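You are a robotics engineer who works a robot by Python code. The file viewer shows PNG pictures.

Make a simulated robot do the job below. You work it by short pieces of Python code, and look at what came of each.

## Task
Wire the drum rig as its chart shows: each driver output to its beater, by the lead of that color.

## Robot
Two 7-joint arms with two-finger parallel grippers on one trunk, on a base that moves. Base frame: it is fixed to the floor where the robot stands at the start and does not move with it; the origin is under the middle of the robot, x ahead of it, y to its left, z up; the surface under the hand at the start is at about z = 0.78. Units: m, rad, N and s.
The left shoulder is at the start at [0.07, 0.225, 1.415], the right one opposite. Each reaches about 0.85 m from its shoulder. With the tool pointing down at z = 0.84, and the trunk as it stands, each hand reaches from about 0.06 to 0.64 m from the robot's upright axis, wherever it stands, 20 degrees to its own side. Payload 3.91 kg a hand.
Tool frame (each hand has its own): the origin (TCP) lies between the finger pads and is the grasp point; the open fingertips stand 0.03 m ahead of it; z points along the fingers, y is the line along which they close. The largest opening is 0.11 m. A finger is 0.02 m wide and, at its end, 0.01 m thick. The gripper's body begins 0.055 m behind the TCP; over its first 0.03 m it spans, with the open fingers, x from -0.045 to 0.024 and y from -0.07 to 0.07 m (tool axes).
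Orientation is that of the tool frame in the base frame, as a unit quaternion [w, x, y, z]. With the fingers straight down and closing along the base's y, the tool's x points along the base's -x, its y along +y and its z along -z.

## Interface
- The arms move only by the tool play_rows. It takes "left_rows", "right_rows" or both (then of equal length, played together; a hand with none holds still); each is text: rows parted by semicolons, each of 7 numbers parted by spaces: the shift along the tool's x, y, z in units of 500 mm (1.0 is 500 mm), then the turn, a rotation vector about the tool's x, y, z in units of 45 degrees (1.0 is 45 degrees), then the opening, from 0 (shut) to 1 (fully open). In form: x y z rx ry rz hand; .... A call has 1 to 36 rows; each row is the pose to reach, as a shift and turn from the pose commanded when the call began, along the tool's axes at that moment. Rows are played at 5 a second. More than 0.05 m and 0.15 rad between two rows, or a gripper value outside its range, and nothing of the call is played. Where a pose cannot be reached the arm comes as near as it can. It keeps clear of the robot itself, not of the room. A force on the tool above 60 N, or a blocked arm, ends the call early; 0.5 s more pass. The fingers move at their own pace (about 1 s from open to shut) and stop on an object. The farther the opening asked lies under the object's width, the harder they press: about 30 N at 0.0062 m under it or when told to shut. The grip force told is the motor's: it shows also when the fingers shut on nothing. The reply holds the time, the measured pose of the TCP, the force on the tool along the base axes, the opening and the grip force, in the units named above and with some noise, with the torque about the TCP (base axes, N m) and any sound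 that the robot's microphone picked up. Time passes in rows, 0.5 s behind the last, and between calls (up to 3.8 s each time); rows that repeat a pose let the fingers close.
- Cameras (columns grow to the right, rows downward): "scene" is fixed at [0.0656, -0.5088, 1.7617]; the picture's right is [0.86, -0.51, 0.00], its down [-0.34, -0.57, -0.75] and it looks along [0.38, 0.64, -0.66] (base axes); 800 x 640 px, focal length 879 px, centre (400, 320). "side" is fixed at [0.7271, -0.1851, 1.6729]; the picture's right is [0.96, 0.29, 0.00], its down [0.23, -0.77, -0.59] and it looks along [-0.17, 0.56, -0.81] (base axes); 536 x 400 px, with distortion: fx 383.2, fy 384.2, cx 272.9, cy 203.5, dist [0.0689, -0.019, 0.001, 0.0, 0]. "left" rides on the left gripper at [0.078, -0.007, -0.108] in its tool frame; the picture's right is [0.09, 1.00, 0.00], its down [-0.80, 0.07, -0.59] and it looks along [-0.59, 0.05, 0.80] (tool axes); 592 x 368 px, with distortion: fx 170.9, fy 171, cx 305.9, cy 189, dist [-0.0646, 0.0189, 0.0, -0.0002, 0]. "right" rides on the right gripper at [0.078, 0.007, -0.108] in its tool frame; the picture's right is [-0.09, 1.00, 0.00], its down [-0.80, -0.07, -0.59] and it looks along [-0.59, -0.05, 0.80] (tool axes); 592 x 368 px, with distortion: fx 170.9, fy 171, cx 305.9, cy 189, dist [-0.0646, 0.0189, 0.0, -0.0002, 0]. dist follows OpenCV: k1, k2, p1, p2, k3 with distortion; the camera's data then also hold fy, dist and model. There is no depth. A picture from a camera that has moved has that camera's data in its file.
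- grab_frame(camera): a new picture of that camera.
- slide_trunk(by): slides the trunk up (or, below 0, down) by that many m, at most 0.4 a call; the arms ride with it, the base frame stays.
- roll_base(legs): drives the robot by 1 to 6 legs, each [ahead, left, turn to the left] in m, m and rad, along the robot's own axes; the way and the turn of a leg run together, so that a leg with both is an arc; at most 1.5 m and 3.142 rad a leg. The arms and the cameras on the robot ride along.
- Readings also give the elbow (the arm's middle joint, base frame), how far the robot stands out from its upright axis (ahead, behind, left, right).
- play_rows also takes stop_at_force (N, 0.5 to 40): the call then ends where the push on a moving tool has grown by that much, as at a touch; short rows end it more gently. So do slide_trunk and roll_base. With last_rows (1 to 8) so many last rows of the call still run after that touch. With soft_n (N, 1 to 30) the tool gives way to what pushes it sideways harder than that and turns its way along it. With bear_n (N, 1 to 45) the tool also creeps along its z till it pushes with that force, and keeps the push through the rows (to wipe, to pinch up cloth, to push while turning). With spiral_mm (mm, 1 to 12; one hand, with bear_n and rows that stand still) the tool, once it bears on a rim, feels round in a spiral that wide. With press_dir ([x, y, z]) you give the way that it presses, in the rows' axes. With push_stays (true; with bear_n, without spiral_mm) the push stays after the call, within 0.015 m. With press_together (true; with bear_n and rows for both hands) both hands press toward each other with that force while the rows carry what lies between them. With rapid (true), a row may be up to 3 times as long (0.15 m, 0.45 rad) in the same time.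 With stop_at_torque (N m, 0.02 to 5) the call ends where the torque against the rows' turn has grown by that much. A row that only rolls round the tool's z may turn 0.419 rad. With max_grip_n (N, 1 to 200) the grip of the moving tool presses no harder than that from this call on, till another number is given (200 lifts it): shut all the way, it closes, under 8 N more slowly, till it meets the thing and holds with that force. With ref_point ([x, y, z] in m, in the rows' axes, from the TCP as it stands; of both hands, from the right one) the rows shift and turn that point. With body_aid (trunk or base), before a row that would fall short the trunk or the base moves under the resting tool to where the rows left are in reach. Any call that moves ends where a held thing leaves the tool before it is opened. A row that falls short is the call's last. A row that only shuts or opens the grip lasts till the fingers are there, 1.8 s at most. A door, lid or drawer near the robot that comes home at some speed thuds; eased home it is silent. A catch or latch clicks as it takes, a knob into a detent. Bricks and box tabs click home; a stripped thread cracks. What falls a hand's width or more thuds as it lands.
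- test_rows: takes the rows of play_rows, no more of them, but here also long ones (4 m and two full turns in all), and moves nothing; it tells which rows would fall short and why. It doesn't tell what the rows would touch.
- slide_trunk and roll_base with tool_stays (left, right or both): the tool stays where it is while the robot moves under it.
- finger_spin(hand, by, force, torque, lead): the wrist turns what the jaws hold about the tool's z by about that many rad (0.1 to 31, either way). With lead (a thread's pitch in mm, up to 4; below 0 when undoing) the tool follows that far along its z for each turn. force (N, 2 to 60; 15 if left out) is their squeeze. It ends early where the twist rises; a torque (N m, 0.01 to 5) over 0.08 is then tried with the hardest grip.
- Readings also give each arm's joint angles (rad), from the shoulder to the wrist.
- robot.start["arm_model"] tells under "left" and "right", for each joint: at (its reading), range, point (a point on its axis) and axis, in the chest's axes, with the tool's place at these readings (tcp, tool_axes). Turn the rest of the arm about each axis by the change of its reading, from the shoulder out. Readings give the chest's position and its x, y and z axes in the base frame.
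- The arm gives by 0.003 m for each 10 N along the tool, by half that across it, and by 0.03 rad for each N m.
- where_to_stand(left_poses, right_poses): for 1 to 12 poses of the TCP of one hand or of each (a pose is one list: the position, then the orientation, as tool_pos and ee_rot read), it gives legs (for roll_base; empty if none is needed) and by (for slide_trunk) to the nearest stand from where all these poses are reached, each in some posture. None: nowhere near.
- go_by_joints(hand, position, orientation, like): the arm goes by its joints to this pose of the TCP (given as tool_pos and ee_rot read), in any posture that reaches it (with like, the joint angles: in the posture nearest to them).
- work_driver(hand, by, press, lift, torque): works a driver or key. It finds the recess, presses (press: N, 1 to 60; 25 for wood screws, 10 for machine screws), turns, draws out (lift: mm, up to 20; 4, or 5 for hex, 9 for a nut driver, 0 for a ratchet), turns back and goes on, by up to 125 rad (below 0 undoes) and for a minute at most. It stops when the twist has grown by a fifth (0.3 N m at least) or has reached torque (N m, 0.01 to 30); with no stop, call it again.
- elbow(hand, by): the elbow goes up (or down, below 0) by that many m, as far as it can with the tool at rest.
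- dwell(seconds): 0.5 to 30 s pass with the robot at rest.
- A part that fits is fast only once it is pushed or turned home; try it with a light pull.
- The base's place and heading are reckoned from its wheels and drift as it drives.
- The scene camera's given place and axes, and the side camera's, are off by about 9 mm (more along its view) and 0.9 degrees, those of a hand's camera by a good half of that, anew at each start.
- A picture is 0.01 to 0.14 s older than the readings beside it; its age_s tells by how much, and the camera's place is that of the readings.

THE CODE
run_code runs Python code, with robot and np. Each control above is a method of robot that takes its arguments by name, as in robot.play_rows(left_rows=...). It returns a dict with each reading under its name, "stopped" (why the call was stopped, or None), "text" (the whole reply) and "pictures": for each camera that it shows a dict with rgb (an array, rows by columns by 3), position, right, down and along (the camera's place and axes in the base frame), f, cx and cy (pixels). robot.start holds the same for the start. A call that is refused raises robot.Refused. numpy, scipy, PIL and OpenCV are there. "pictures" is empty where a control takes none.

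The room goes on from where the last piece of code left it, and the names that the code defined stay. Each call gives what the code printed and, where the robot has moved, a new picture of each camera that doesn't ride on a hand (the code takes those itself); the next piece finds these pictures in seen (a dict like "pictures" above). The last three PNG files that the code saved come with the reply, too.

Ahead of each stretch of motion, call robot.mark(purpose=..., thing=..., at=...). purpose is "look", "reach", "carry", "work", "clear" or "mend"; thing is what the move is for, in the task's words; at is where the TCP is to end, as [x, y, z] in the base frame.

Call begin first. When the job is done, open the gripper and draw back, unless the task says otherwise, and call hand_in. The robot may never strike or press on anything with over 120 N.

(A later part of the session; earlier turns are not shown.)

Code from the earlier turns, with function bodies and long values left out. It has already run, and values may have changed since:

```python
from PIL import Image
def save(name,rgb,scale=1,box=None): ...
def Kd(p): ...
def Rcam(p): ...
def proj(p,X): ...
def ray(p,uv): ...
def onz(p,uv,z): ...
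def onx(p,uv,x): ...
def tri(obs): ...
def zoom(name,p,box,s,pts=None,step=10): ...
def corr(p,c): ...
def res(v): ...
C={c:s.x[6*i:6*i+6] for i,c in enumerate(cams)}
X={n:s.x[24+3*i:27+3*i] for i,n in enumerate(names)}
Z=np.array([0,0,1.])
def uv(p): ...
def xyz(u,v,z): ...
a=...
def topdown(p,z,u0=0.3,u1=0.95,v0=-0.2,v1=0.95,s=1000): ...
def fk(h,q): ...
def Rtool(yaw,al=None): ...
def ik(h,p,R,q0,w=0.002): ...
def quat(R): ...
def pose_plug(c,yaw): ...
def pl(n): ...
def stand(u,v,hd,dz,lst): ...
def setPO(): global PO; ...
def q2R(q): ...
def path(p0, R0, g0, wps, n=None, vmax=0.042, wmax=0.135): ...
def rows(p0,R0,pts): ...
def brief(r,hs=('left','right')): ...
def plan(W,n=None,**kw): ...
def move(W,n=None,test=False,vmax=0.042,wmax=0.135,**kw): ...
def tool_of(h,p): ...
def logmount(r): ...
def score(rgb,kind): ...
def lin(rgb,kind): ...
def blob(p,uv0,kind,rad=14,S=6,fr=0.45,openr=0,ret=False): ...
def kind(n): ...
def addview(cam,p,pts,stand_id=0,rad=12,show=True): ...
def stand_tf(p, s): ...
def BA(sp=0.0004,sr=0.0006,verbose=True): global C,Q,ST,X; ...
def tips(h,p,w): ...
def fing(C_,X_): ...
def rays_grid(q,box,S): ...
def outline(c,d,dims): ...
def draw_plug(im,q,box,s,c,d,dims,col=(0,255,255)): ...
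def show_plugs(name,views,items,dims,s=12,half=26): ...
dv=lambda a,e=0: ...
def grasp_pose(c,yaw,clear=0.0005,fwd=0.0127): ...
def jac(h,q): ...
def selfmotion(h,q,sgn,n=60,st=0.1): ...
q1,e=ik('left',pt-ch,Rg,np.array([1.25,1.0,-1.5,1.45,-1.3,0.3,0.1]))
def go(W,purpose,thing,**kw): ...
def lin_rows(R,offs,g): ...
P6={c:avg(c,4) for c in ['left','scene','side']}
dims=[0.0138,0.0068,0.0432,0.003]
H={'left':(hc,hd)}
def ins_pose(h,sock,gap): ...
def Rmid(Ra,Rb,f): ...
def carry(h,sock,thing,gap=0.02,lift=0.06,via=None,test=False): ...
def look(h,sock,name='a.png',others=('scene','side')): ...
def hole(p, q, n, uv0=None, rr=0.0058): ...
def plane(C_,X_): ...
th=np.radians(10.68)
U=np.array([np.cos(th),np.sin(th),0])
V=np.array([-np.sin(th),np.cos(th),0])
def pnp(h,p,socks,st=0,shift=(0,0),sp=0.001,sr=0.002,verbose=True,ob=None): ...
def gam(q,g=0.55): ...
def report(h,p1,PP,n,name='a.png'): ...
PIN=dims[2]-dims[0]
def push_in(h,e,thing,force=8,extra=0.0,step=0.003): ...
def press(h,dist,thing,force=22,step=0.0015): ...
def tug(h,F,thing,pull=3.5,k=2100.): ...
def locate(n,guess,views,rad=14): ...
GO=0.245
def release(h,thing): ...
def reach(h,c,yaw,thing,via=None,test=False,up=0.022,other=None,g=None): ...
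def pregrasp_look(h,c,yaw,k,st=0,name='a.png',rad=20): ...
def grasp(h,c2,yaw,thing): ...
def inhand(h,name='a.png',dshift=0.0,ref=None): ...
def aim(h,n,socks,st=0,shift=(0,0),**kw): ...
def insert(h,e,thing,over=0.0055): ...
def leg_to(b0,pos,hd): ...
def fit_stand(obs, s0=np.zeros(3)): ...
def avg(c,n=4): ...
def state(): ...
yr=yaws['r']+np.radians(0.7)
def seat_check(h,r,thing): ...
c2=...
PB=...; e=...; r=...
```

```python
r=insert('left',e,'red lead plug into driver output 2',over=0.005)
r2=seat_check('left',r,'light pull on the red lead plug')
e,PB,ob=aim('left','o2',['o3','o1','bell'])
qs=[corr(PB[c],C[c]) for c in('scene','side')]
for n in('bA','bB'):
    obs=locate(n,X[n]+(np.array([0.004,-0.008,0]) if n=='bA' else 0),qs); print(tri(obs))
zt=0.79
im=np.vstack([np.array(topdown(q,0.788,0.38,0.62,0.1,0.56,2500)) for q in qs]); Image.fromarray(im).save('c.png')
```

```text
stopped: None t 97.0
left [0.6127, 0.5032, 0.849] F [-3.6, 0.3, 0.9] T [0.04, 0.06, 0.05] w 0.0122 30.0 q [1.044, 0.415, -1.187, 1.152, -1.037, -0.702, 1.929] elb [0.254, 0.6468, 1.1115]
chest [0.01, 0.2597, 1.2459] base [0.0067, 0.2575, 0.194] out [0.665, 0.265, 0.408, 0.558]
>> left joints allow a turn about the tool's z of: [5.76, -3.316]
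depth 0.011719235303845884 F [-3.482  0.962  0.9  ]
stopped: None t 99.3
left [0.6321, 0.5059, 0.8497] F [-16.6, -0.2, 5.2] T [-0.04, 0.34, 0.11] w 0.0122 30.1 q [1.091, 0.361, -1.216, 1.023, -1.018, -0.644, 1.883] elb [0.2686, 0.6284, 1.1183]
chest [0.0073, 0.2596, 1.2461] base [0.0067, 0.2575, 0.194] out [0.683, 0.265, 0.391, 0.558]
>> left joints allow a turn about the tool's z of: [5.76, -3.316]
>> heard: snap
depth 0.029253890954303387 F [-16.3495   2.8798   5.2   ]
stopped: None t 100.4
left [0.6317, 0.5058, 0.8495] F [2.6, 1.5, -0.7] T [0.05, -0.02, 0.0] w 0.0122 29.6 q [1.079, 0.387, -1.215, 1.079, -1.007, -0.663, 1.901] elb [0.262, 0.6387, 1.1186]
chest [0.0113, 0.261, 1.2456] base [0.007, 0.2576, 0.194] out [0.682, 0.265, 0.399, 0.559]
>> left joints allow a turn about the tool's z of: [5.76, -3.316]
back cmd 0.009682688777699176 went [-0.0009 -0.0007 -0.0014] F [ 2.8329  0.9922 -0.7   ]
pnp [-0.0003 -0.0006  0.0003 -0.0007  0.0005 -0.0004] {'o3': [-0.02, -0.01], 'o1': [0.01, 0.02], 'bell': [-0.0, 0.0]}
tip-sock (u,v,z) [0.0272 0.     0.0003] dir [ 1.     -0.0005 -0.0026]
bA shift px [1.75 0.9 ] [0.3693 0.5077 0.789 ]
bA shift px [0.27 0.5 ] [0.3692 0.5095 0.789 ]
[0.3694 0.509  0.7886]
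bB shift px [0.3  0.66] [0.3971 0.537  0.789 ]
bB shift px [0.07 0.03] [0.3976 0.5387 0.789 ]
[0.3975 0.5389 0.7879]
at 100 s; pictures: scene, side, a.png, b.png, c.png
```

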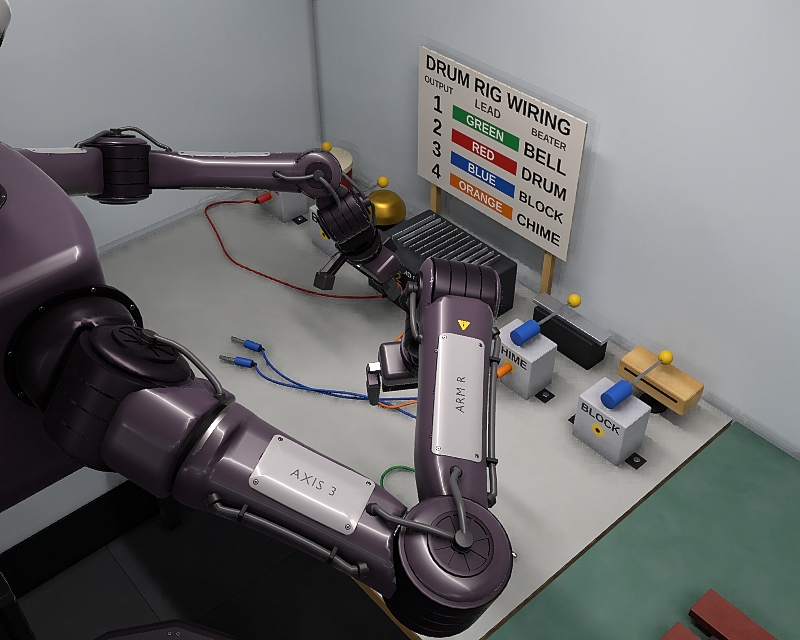

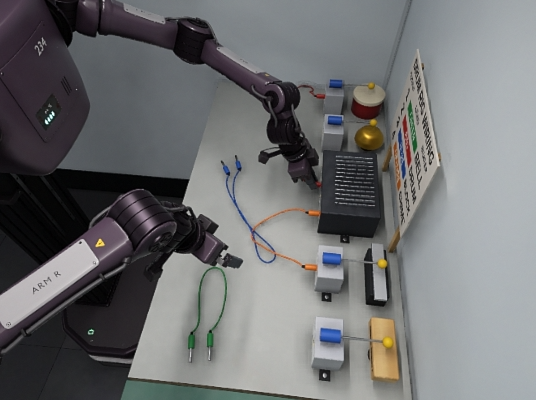

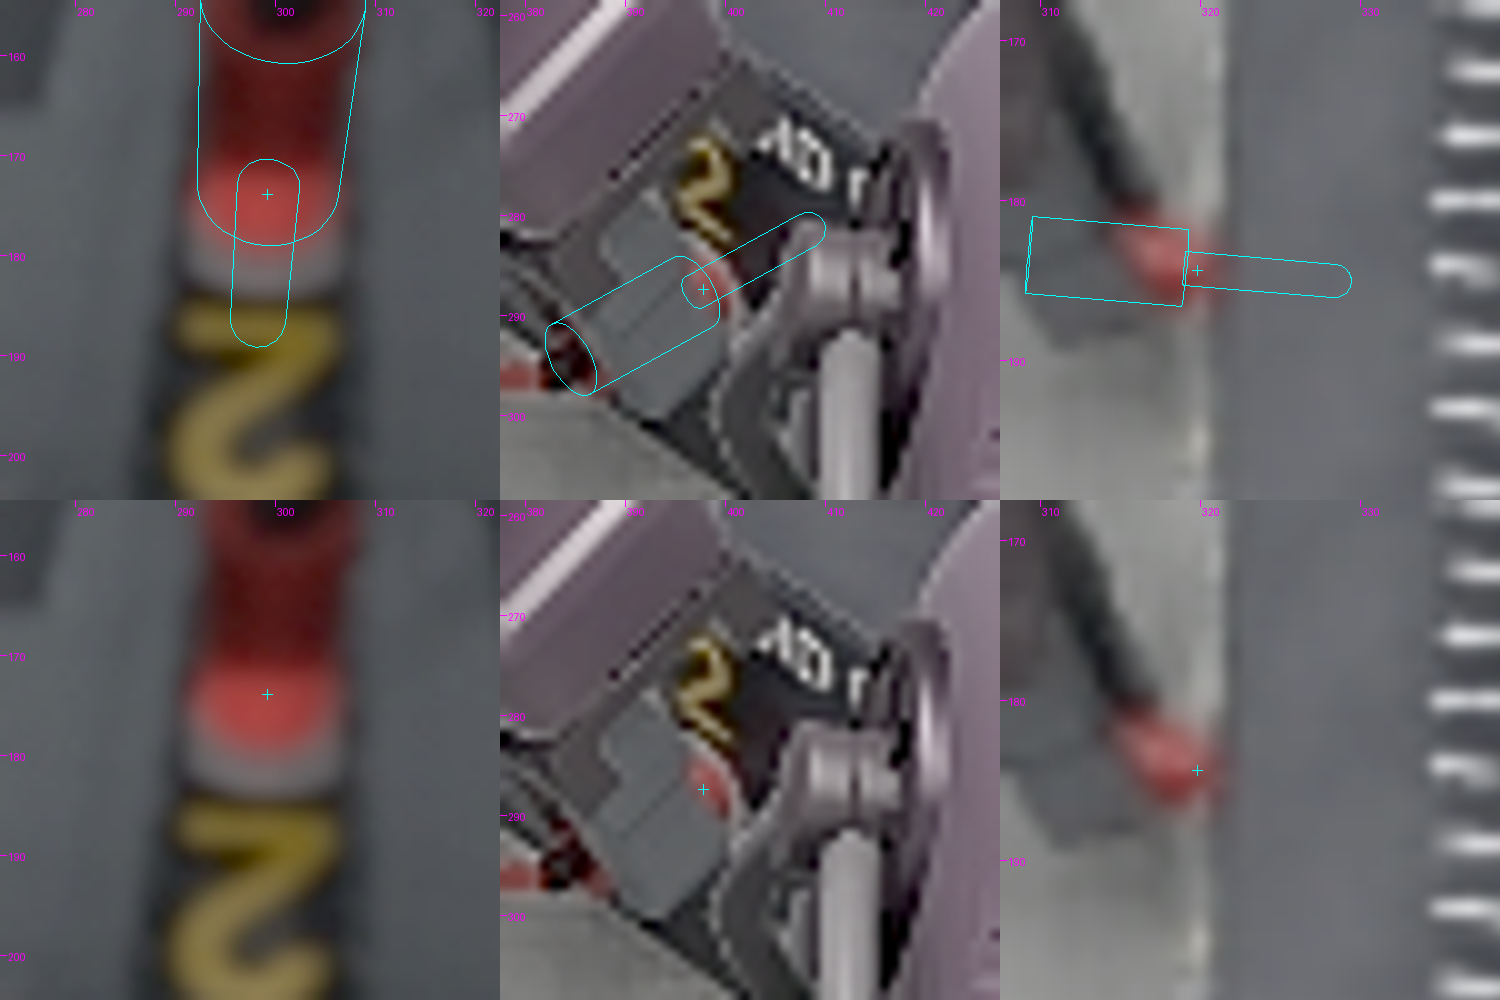

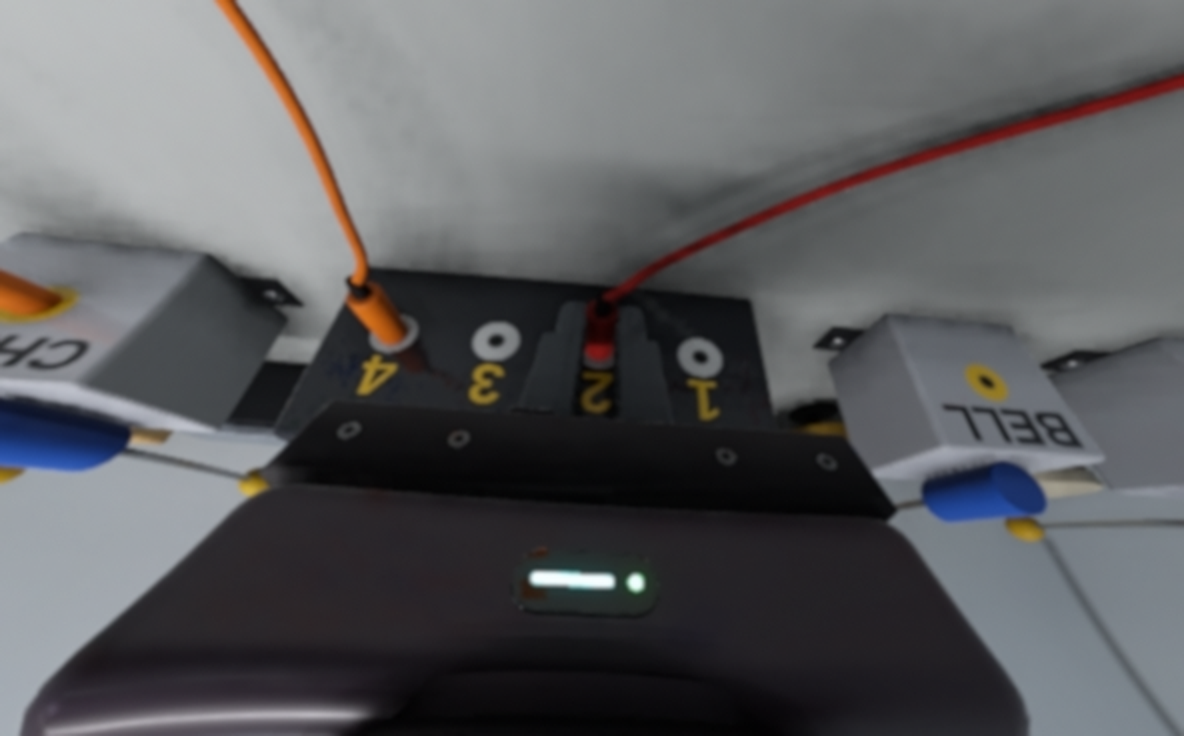

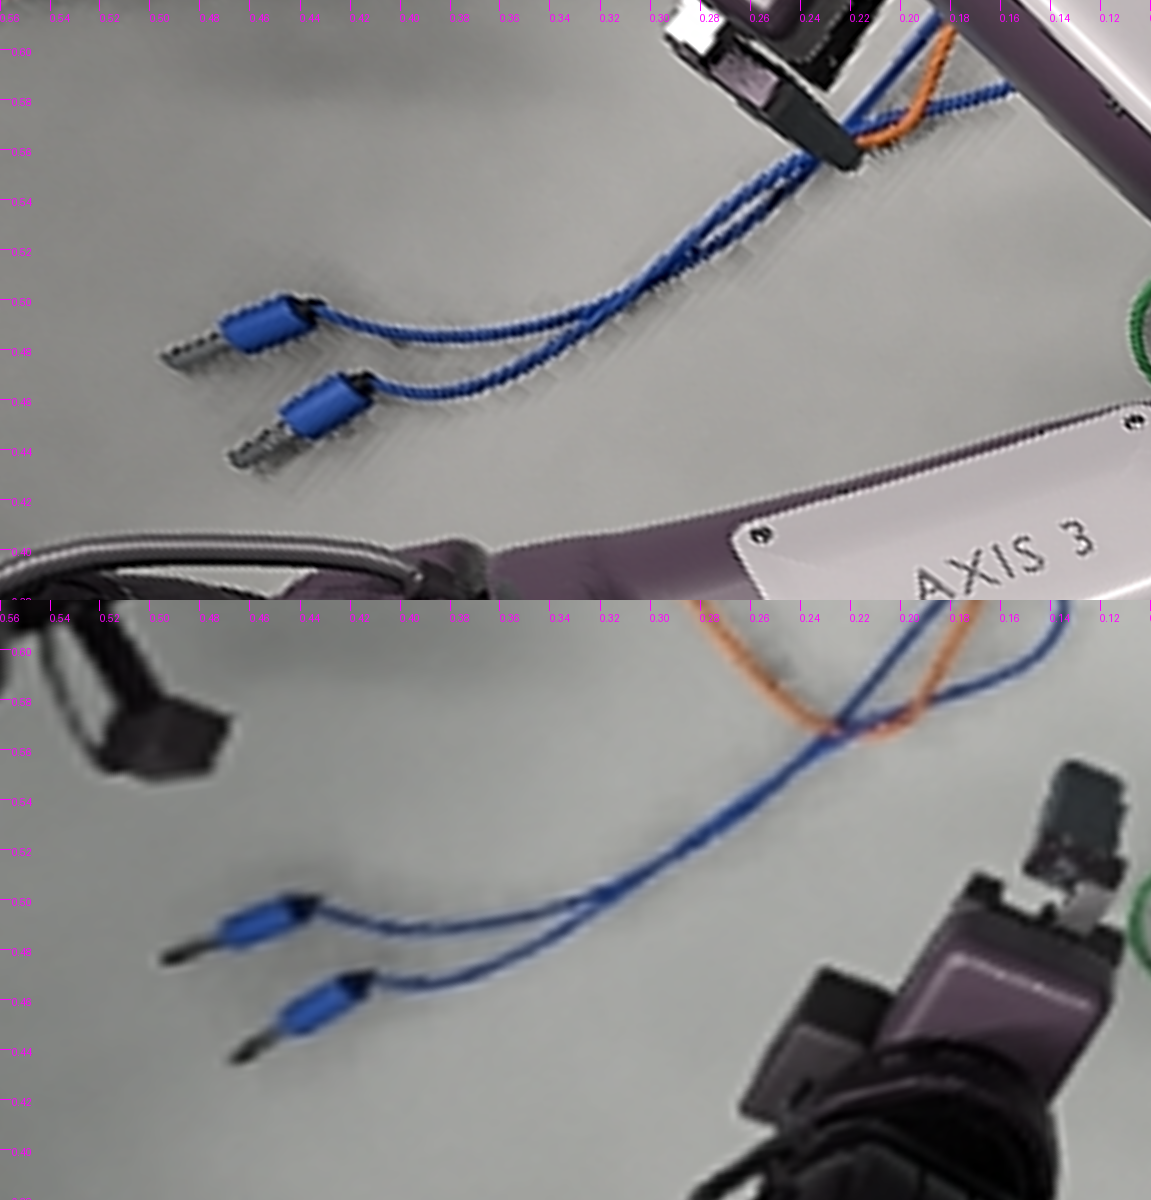

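```python
X['bA']=np.array([0.3693,0.5087,0.789]); ybA=np.radians(120.5)+th; ybB=np.radians(109.5)+th
show_plugs('a.png',qs,[(X['bA']*[1,1,0]+0.7873*Z,dv(ybA)),(X['bB']*[1,1,0]+0.7873*Z,dv(ybB))],dims,s=10,half=30)
release('left','red lead plug in driver output 2')
t,R=state()['left']
WLpark=[(t+0.035*Z-0.014*U,R,GO),(xyz(0.58,0.60,0.95),Rtool(th-0.5),GO)]
pg,Rg=grasp_pose(X['bA'],ybA)
tR,RR=state()['right']
WR=[(xyz(0.49,0.27,0.93),Rmid(RR,Rg,0.6),0.4),(pg+0.05*Z-0.008*dv(ybA),Rg,GO),(pg+0.022*Z,Rg,GO)]
move({'right':WR,'left':WLpark},test=True)
```

```text
stopped: None t 101.3
left [0.6299, 0.5066, 0.849] F [-0.6, -0.3, -0.8] T [-0.01, 0.01, -0.05] w 0.0272 0.0 q [1.077, 0.387, -1.215, 1.079, -1.007, -0.665, 1.901] elb [0.2592, 0.6365, 1.1148]
chest [0.011, 0.2613, 1.245] base [0.0066, 0.2575, 0.194] out [0.681, 0.265, 0.398, 0.559]
>> left joints allow a turn about the tool's z of: [5.76, -3.316]
12 every row is in reach
at 101 s; pictures: scene, side, a.png
```

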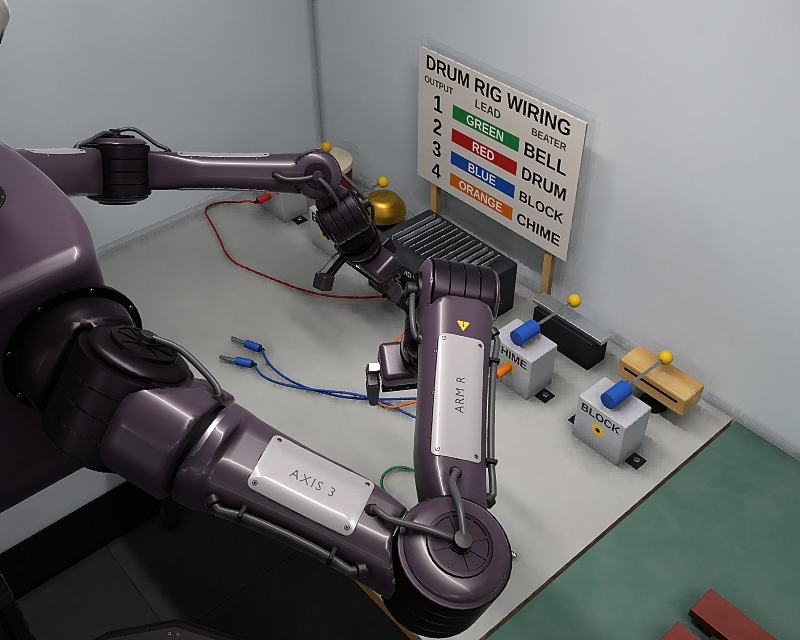

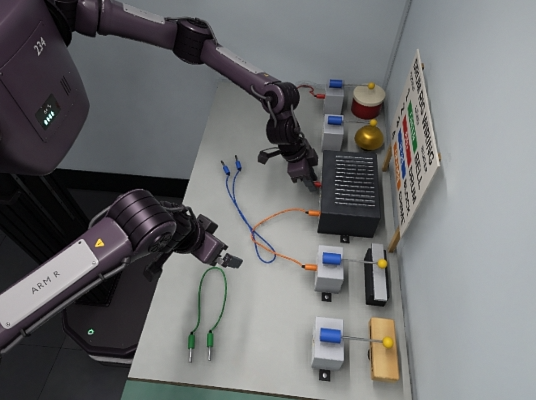

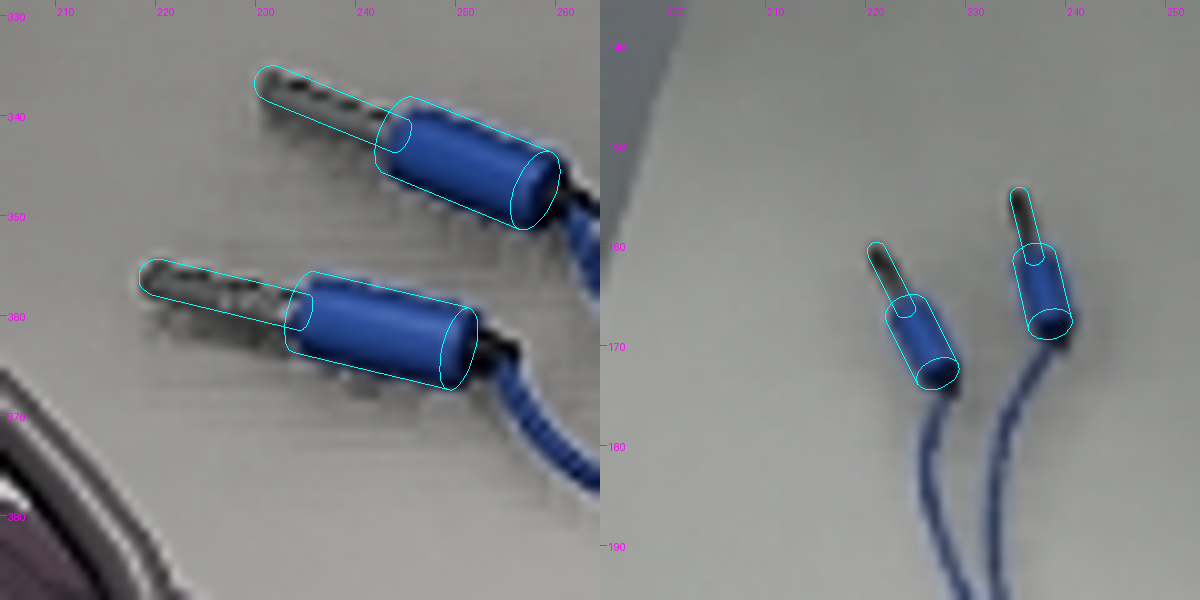

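```python
r=go({'right':WR,'left':WLpark},'reach','blue lead plug',n=17)
if r:
    PP,q,c2=pregrasp_look('right',X['bA'],ybA,'b')
    show_plugs('a.png',[q,corr(PP['scene'],C['scene'])],[(c2*[1,1,0]+0.7873*Z-0.0008*dv(ybA),dv(ybA))],dims,s=8,half=40)
    save('b.png',PP['right']['rgb'],2)
    H['right']=H['left']
    pg,Rg=grasp_pose(c2,ybA); pe,Re=ins_pose('right',X['o3'],-PIN-0.008); pe0,_=ins_pose('right',X['o3'],0.04)
    move({'right':[(pg-0.004*Z,Rg,GO),(pg+0.03*Z,Rg,0),((pg+pe0)/2+0.04*Z,Rmid(Rg,Re,0.6),0),(pe0,Re,0),(pe,Re,0)]},test=True)
```

```text
stopped: None t 105.9
right [0.3778, 0.5058, 0.8318] F [-0.5, -0.1, 1.0] T [-0.02, -0.02, 0.01] w 0.0269 0.0 q [1.176, -0.075, -1.593, 1.087, -1.138, 0.012, 0.56] elb [0.3786, 0.143, 1.1301]
left [0.4565, 0.7007, 0.9489] F [0.9, 0.6, 0.0] T [0.04, -0.02, -0.04] w 0.0272 0.1 q [0.93, 1.274, -0.977, 1.751, -1.136, -0.129, 1.422] elb [0.0648, 0.7884, 1.1907]
chest [0.0102, 0.2623, 1.2462] base [0.0067, 0.2575, 0.194] out [0.557, 0.265, 0.58, 0.281]
>> left joints allow a turn about the tool's z of: [4.363, -1.571]
>> right joints allow a turn about the tool's z of: [2.793, -4.363]
plug seen [0.3675 0.5109 0.789 ] shift [-0.0018  0.0022  0.    ] px [0.1941 1.9797]
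21 every row is in reach
at 106 s; pictures: scene, side, a.png, b.png
```

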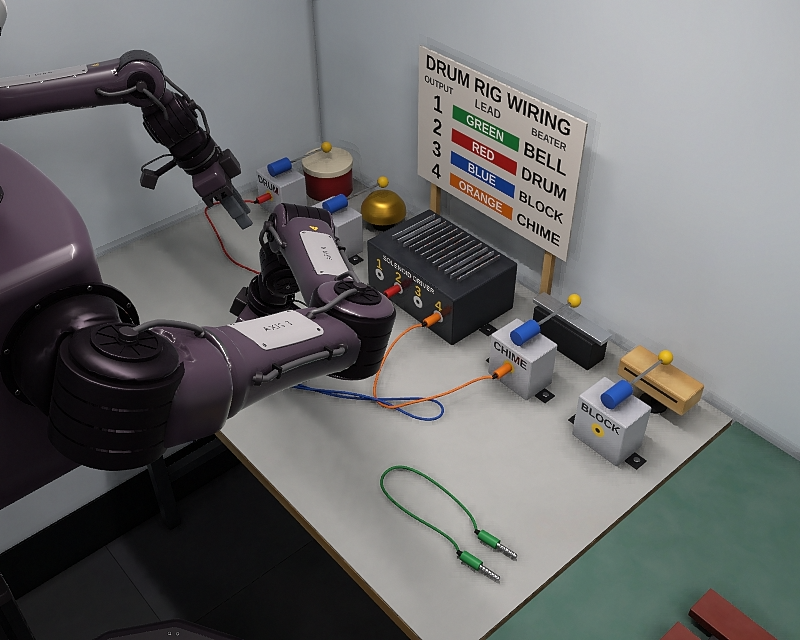

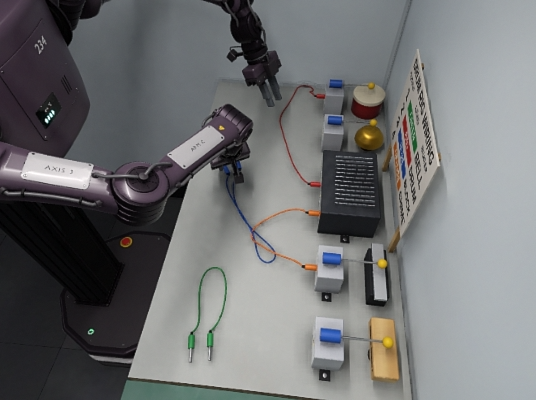

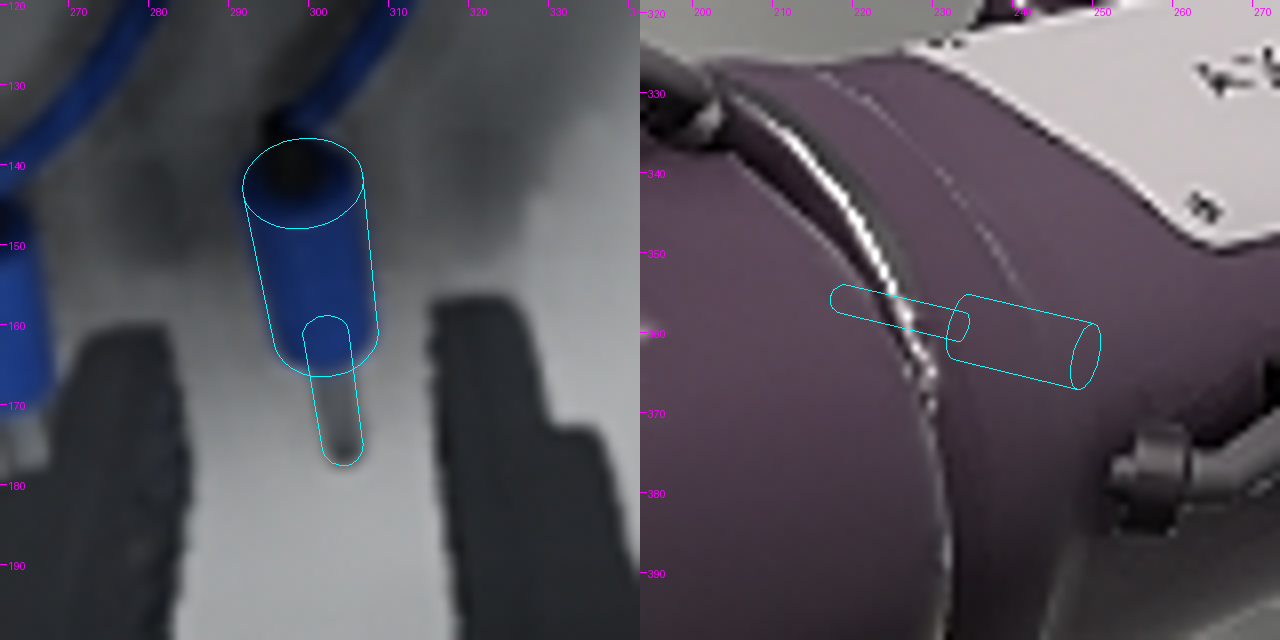

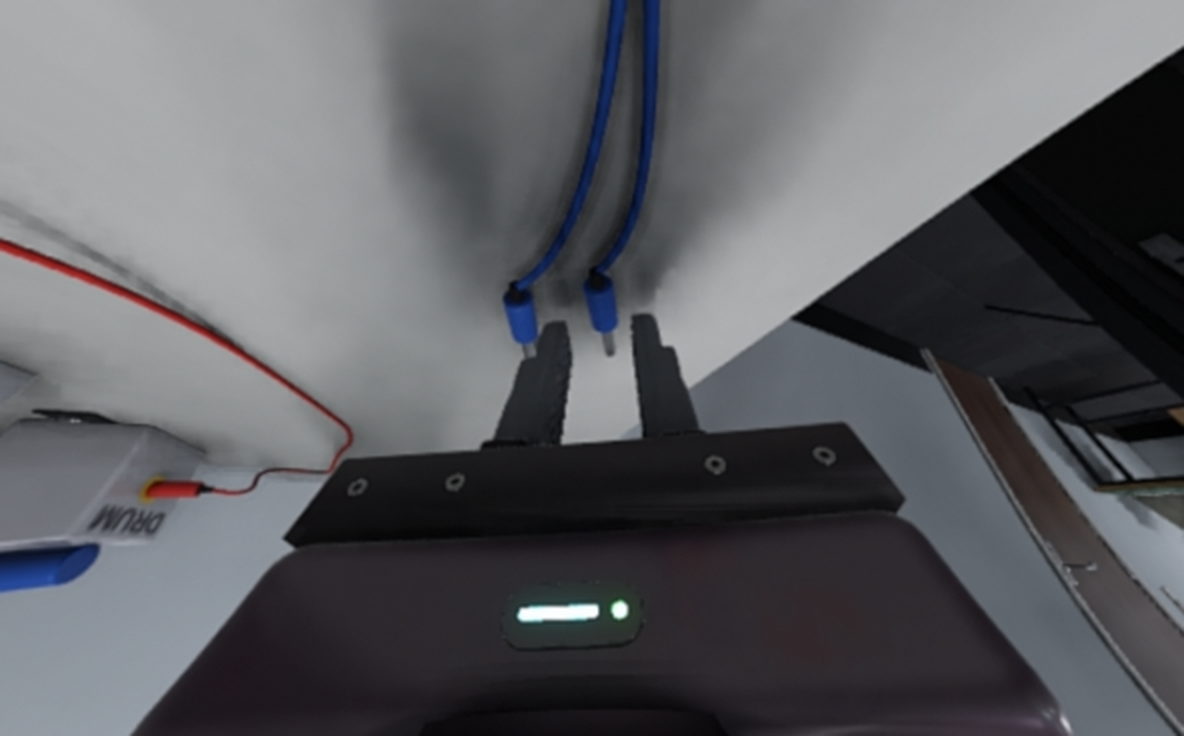

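```python
yb=ybA+np.radians(0.8)
r=grasp('right',c2,yb,'blue lead plug')
pinR=inhand('right',name='c.png')
```

```text
stopped: None t 107.1
right [0.3769, 0.5059, 0.8151] F [1.1, -0.9, 0.8] T [-0.01, 0.0, 0.04] w 0.0269 0.1 q [1.157, -0.106, -1.621, 1.021, -1.126, 0.031, 0.517] elb [0.3741, 0.1561, 1.1232]
chest [0.0102, 0.2624, 1.2462] base [0.0067, 0.2575, 0.194] out [0.557, 0.265, 0.58, 0.283]
>> right joints allow a turn about the tool's z of: [2.967, -4.363]
stopped: stopped in row 5 (right hand): the force on the tool changed by as much as was asked; the commanded pose now lies on the row's line, as far along as the tool got t 108.6
right [0.3752, 0.5072, 0.812] F [-0.5, -0.4, 0.6] T [0.0, 0.01, -0.01] w 0.027 0.0 q [1.152, -0.113, -1.625, 1.009, -1.119, 0.031, 0.511] elb [0.373, 0.1539, 1.1217]
chest [0.01, 0.2622, 1.2462] base [0.0067, 0.2575, 0.194] out [0.557, 0.265, 0.58, 0.283]
>> right joints allow a turn about the tool's z of: [2.967, -4.363]
>> stopped in row 5 (right hand): the force on the tool changed by as much as was asked; the commanded pose now lies on the row's line, as far along as the tool got
at touch [-0.0012  0.0017  0.0006]
stopped: None t 109.4
right [0.3748, 0.5068, 0.8121] F [0.3, -0.8, 0.3] T [0.01, 0.0, 0.01] w 0.0126 30.4 q [1.148, -0.103, -1.623, 1.025, -1.112, 0.023, 0.513] elb [0.3736, 0.1529, 1.1213]
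chest [0.0101, 0.2623, 1.2462] base [0.0067, 0.2575, 0.194] out [0.557, 0.265, 0.58, 0.282]
>> right joints allow a turn about the tool's z of: [2.967, -4.363]
at 109 s; pictures: scene, side, c.png
```

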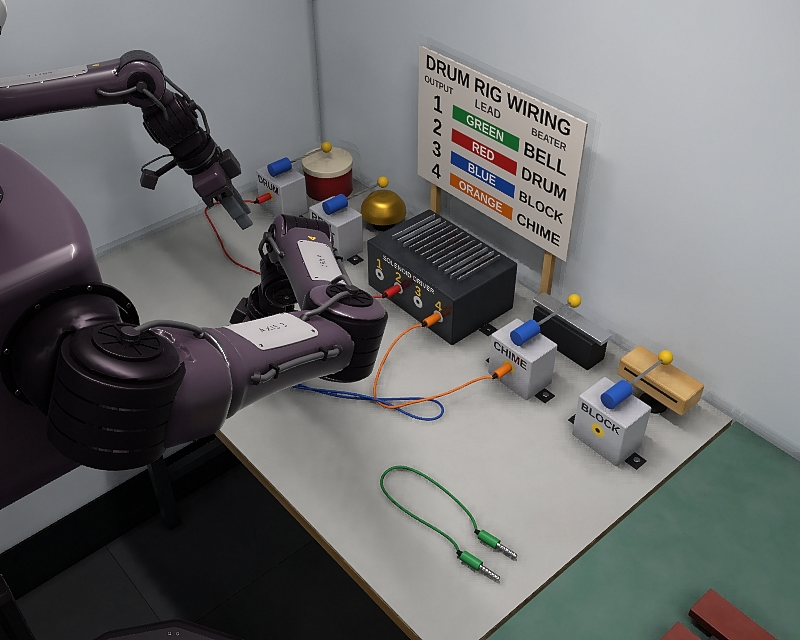

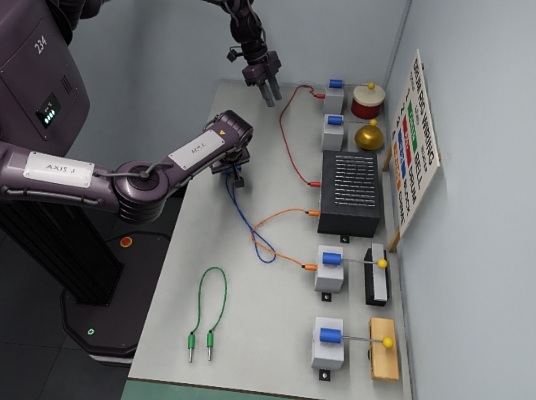

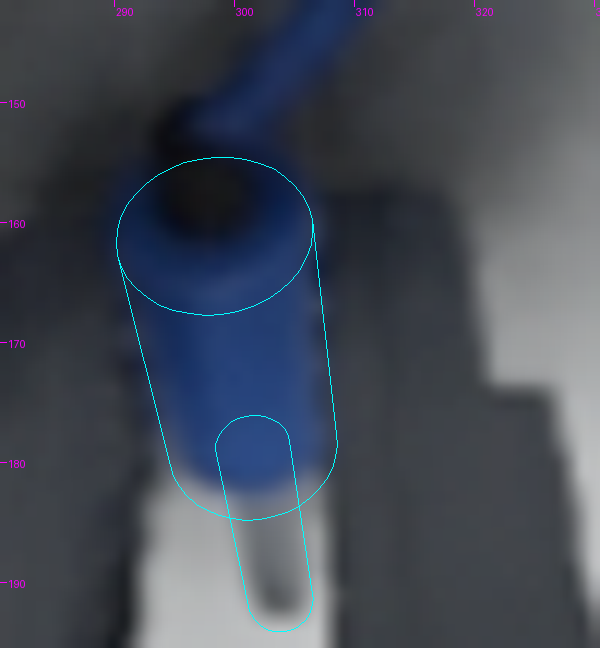

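```python
hc,hd=H['left']; H['right']=(hc-0.0022*hd,hd)
r=carry('right',X['o3'],'blue lead plug to driver output 3',gap=0.018,lift=0.055)
if r: e,PB,ob=aim('right','o3',['o3','o1','bell'],sp=0.0015,sr=0.003)
```

```text
stopped: None t 113.9
right [0.5967, 0.4472, 0.8503] F [0.3, -0.2, 0.1] T [-0.01, -0.01, 0.0] w 0.0126 30.0 q [1.093, -0.08, -1.257, 0.833, -1.012, -0.857, 2.068] elb [0.3714, 0.1456, 1.1148]
chest [0.0106, 0.2621, 1.2463] base [0.0067, 0.2575, 0.194] out [0.638, 0.265, 0.58, 0.282]
>> right joints allow a turn about the tool's z of: [2.269, -6.109]
pnp [-0.0006 -0.0046  0.0023  0.0013  0.0005 -0.0006] {'o3': [-0.13, 0.0], 'o1': [0.28, -0.03], 'bell': [-0.07, 0.04]}
tip-sock (u,v,z) [-0.0212 -0.0023  0.0016] dir [ 1.     -0.0054  0.001 ]
at 114 s; pictures: scene, side, a.png, b.png
```

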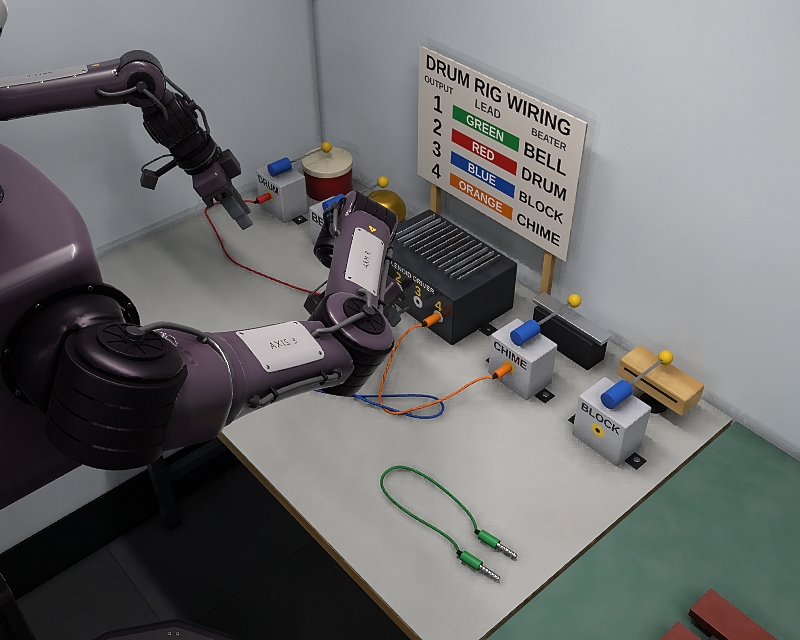

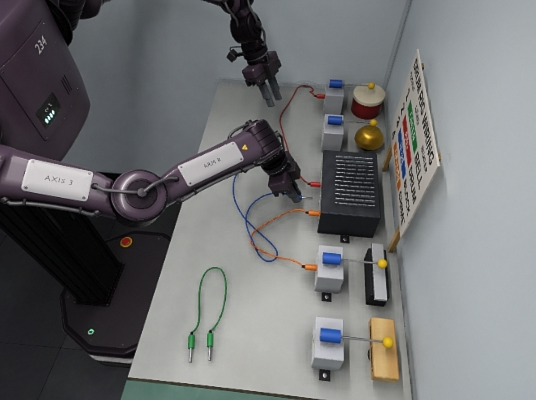

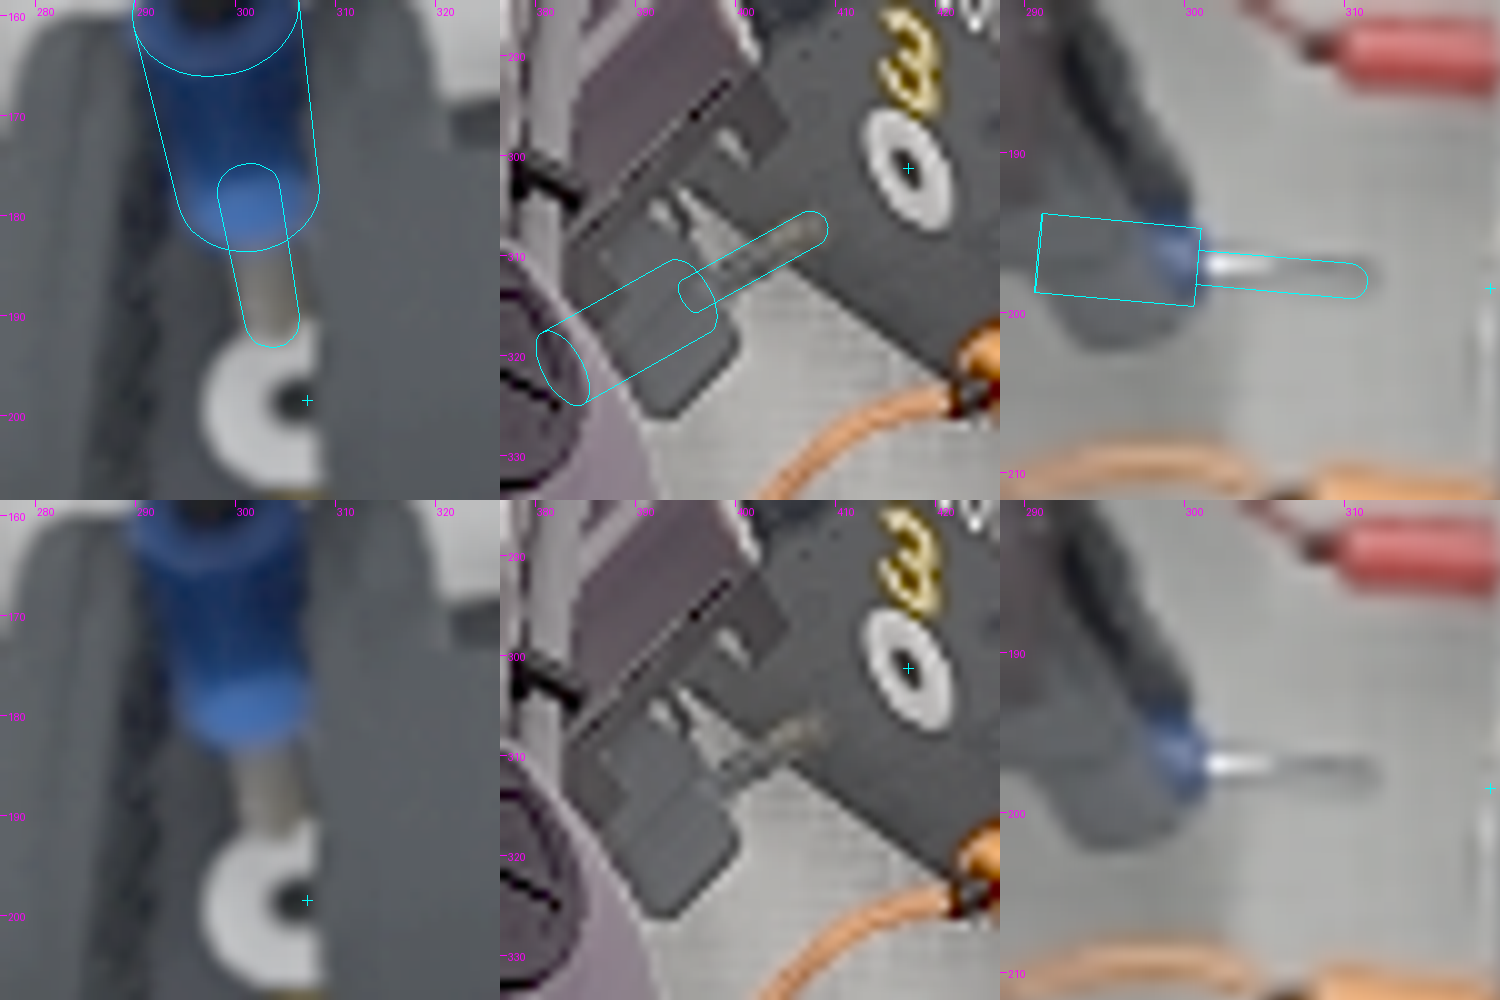

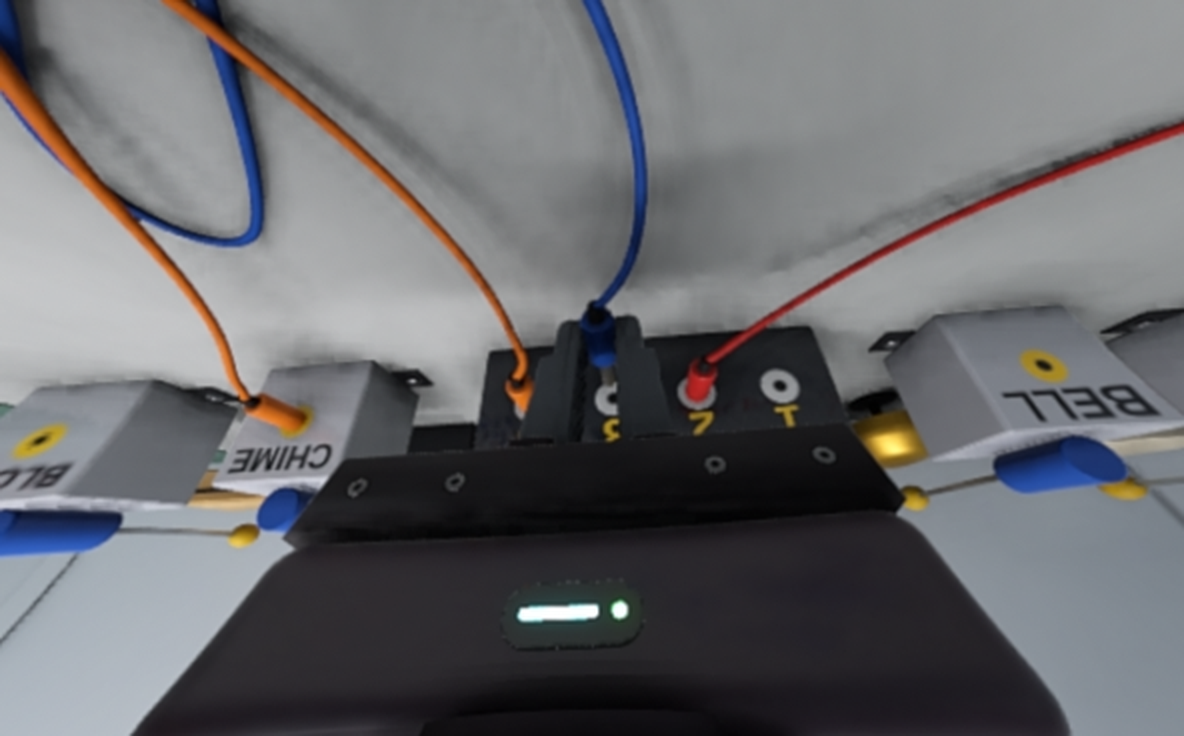

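```python
p=PB['right']; q=corr(p,C['right'])
ob={'o1':hole(p,q,'o1',(390,193)),'bell':hole(p,q,'bell',(522,182.5)),'block':hole(p,q,'block',(20.5,220)),'bchime':blob(p,(121.5,267.5),'y',14)}
print(ob)
p1,_=pnp('right',p,None,ob=ob,sp=0.0015,sr=0.003)
e,d=report('right',p1,PB,'o3')
q1=corr(p1,C['right']); a=np.linspace(0,2*np.pi,24)
ring=lambda n:[X[n]+0.011*(np.cos(t)*V+np.sin(t)*Z) for t in a]
zoom('b.png',gam(q1),(280,175,410,215),10,proj(q1,ring('o3')+ring('o1')+ring('o2')+[X['o3']]))
```

```text
{'o1': array([389.5675, 192.4068]), 'bell': array([521.3798, 182.1836]), 'block': None, 'bchime': array([121.1147, 268.0974])}
Traceback (most recent call last):
  File "code53", line 5, in <module>
    p1,_=pnp('right',p,None,ob=ob,sp=0.0015,sr=0.003)
         ~~~^^^^^^^^^^^^^^^^^^^^^^^^^^^^^^^^^^^^^^^^^
  File "code30", line 10, in pnp
    ns=list(ob); XX=[X[n] for n in ns]; OO=np.array([ob[n] for n in ns])
                                           ~~~~~~~~^^^^^^^^^^^^^^^^^^^^^
ValueError: setting an array element with a sequence. The requested array has an inhomogeneous shape after 1 dimensions. The detected shape was (4,) + inhomogeneous part.
at 114 s; pictures: none, as the robot has not moved
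```

```python
ob['block']=blob(p,(20.5,220),'y',18)
p1,_=pnp('right',p,None,ob=ob,sp=0.0015,sr=0.003)
e,d=report('right',p1,PB,'o3')
q1=corr(p1,C['right']); a=np.linspace(0,2*np.pi,24)
ring=lambda n:[X[n]+0.011*(np.cos(t)*V+np.sin(t)*Z) for t in a]
zoom('b.png',gam(q1),(280,175,410,215),10,proj(q1,ring('o3')+ring('o1')+ring('o2')+[X['o3']]))
```

```text
pnp [ 0.0349 -0.0033  0.0015  0.0023  0.0077  0.0011] {'o1': [-0.08, 0.14], 'bell': [0.01, -0.01], 'block': [-0.08, -0.01], 'bchime': [81.57, -0.14]}
tip-sock (u,v,z) [-0.0195 -0.0011  0.0011] dir [ 0.9994 -0.0027 -0.0344]
at 114 s; pictures: a.png, b.png
```

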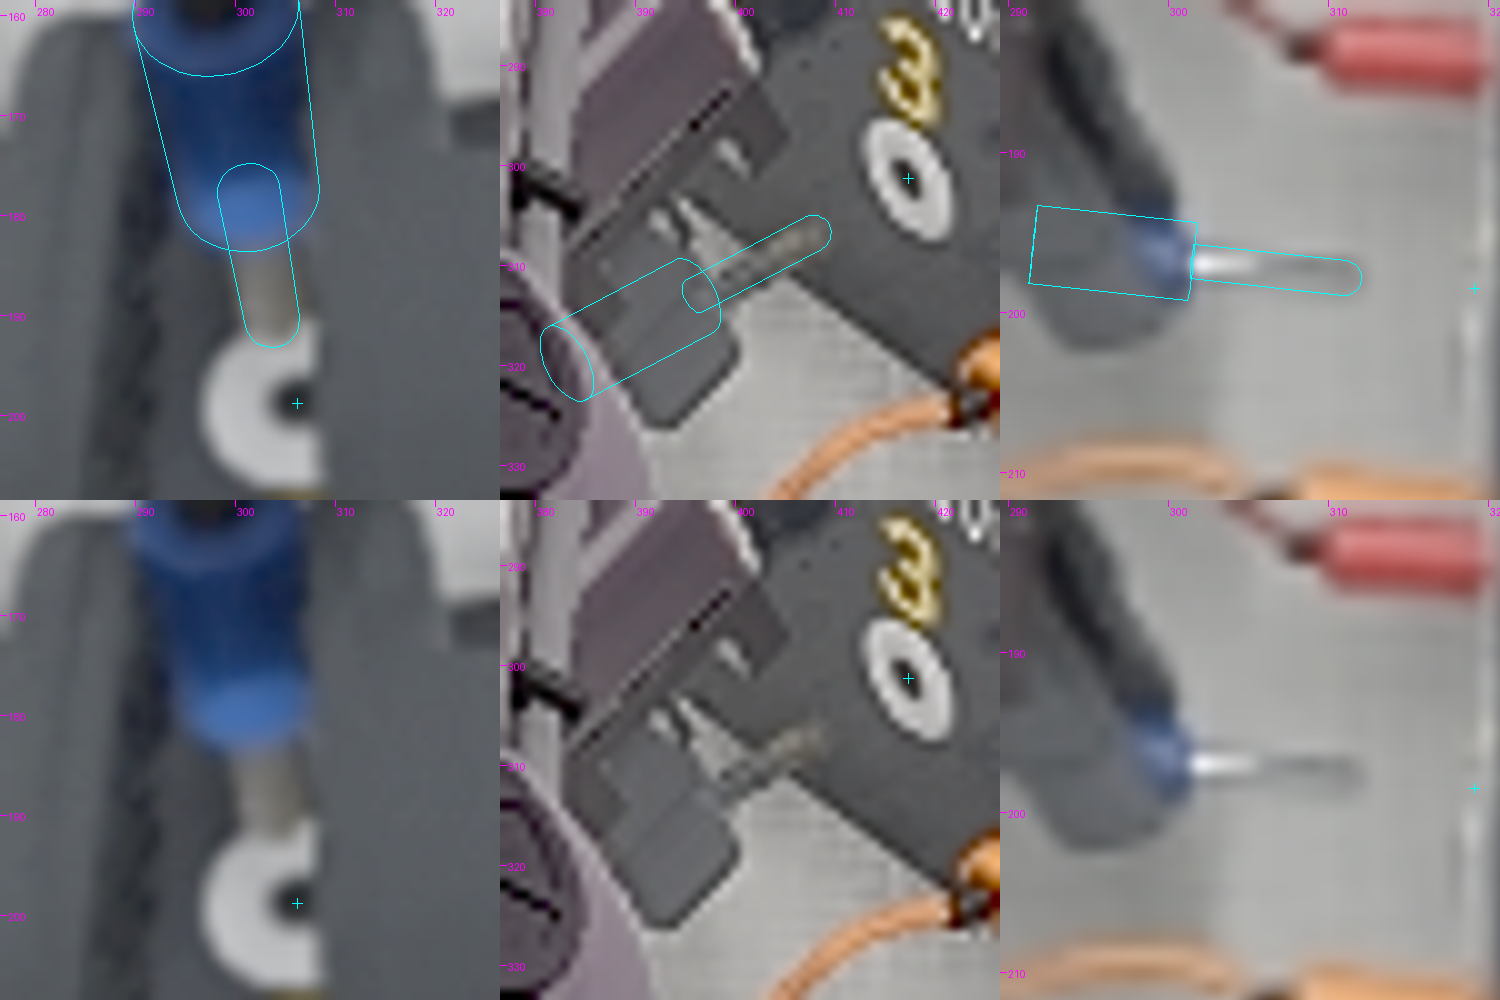

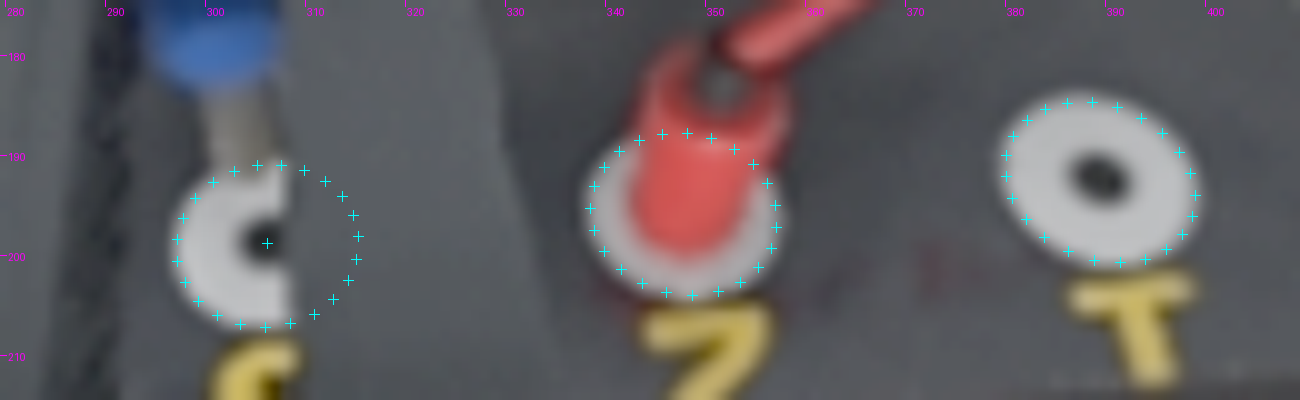

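```python
ob['bblock']=ob.pop('bchime')
p1,_=pnp('right',p,None,ob=ob,sp=0.0015,sr=0.003)
e,d=report('right',p1,PB,'o3')
```

```text
pnp [ 0.0014 -0.0006  0.0029  0.0016  0.0008  0.0013] {'o1': [-0.0, 0.07], 'bell': [-0.03, -0.0], 'block': [-0.11, -0.22], 'bblock': [0.71, 0.19]}
tip-sock (u,v,z) [-0.0195 -0.0013  0.0006] dir [ 1.     -0.0021 -0.0008]
at 114 s; pictures: a.png
```

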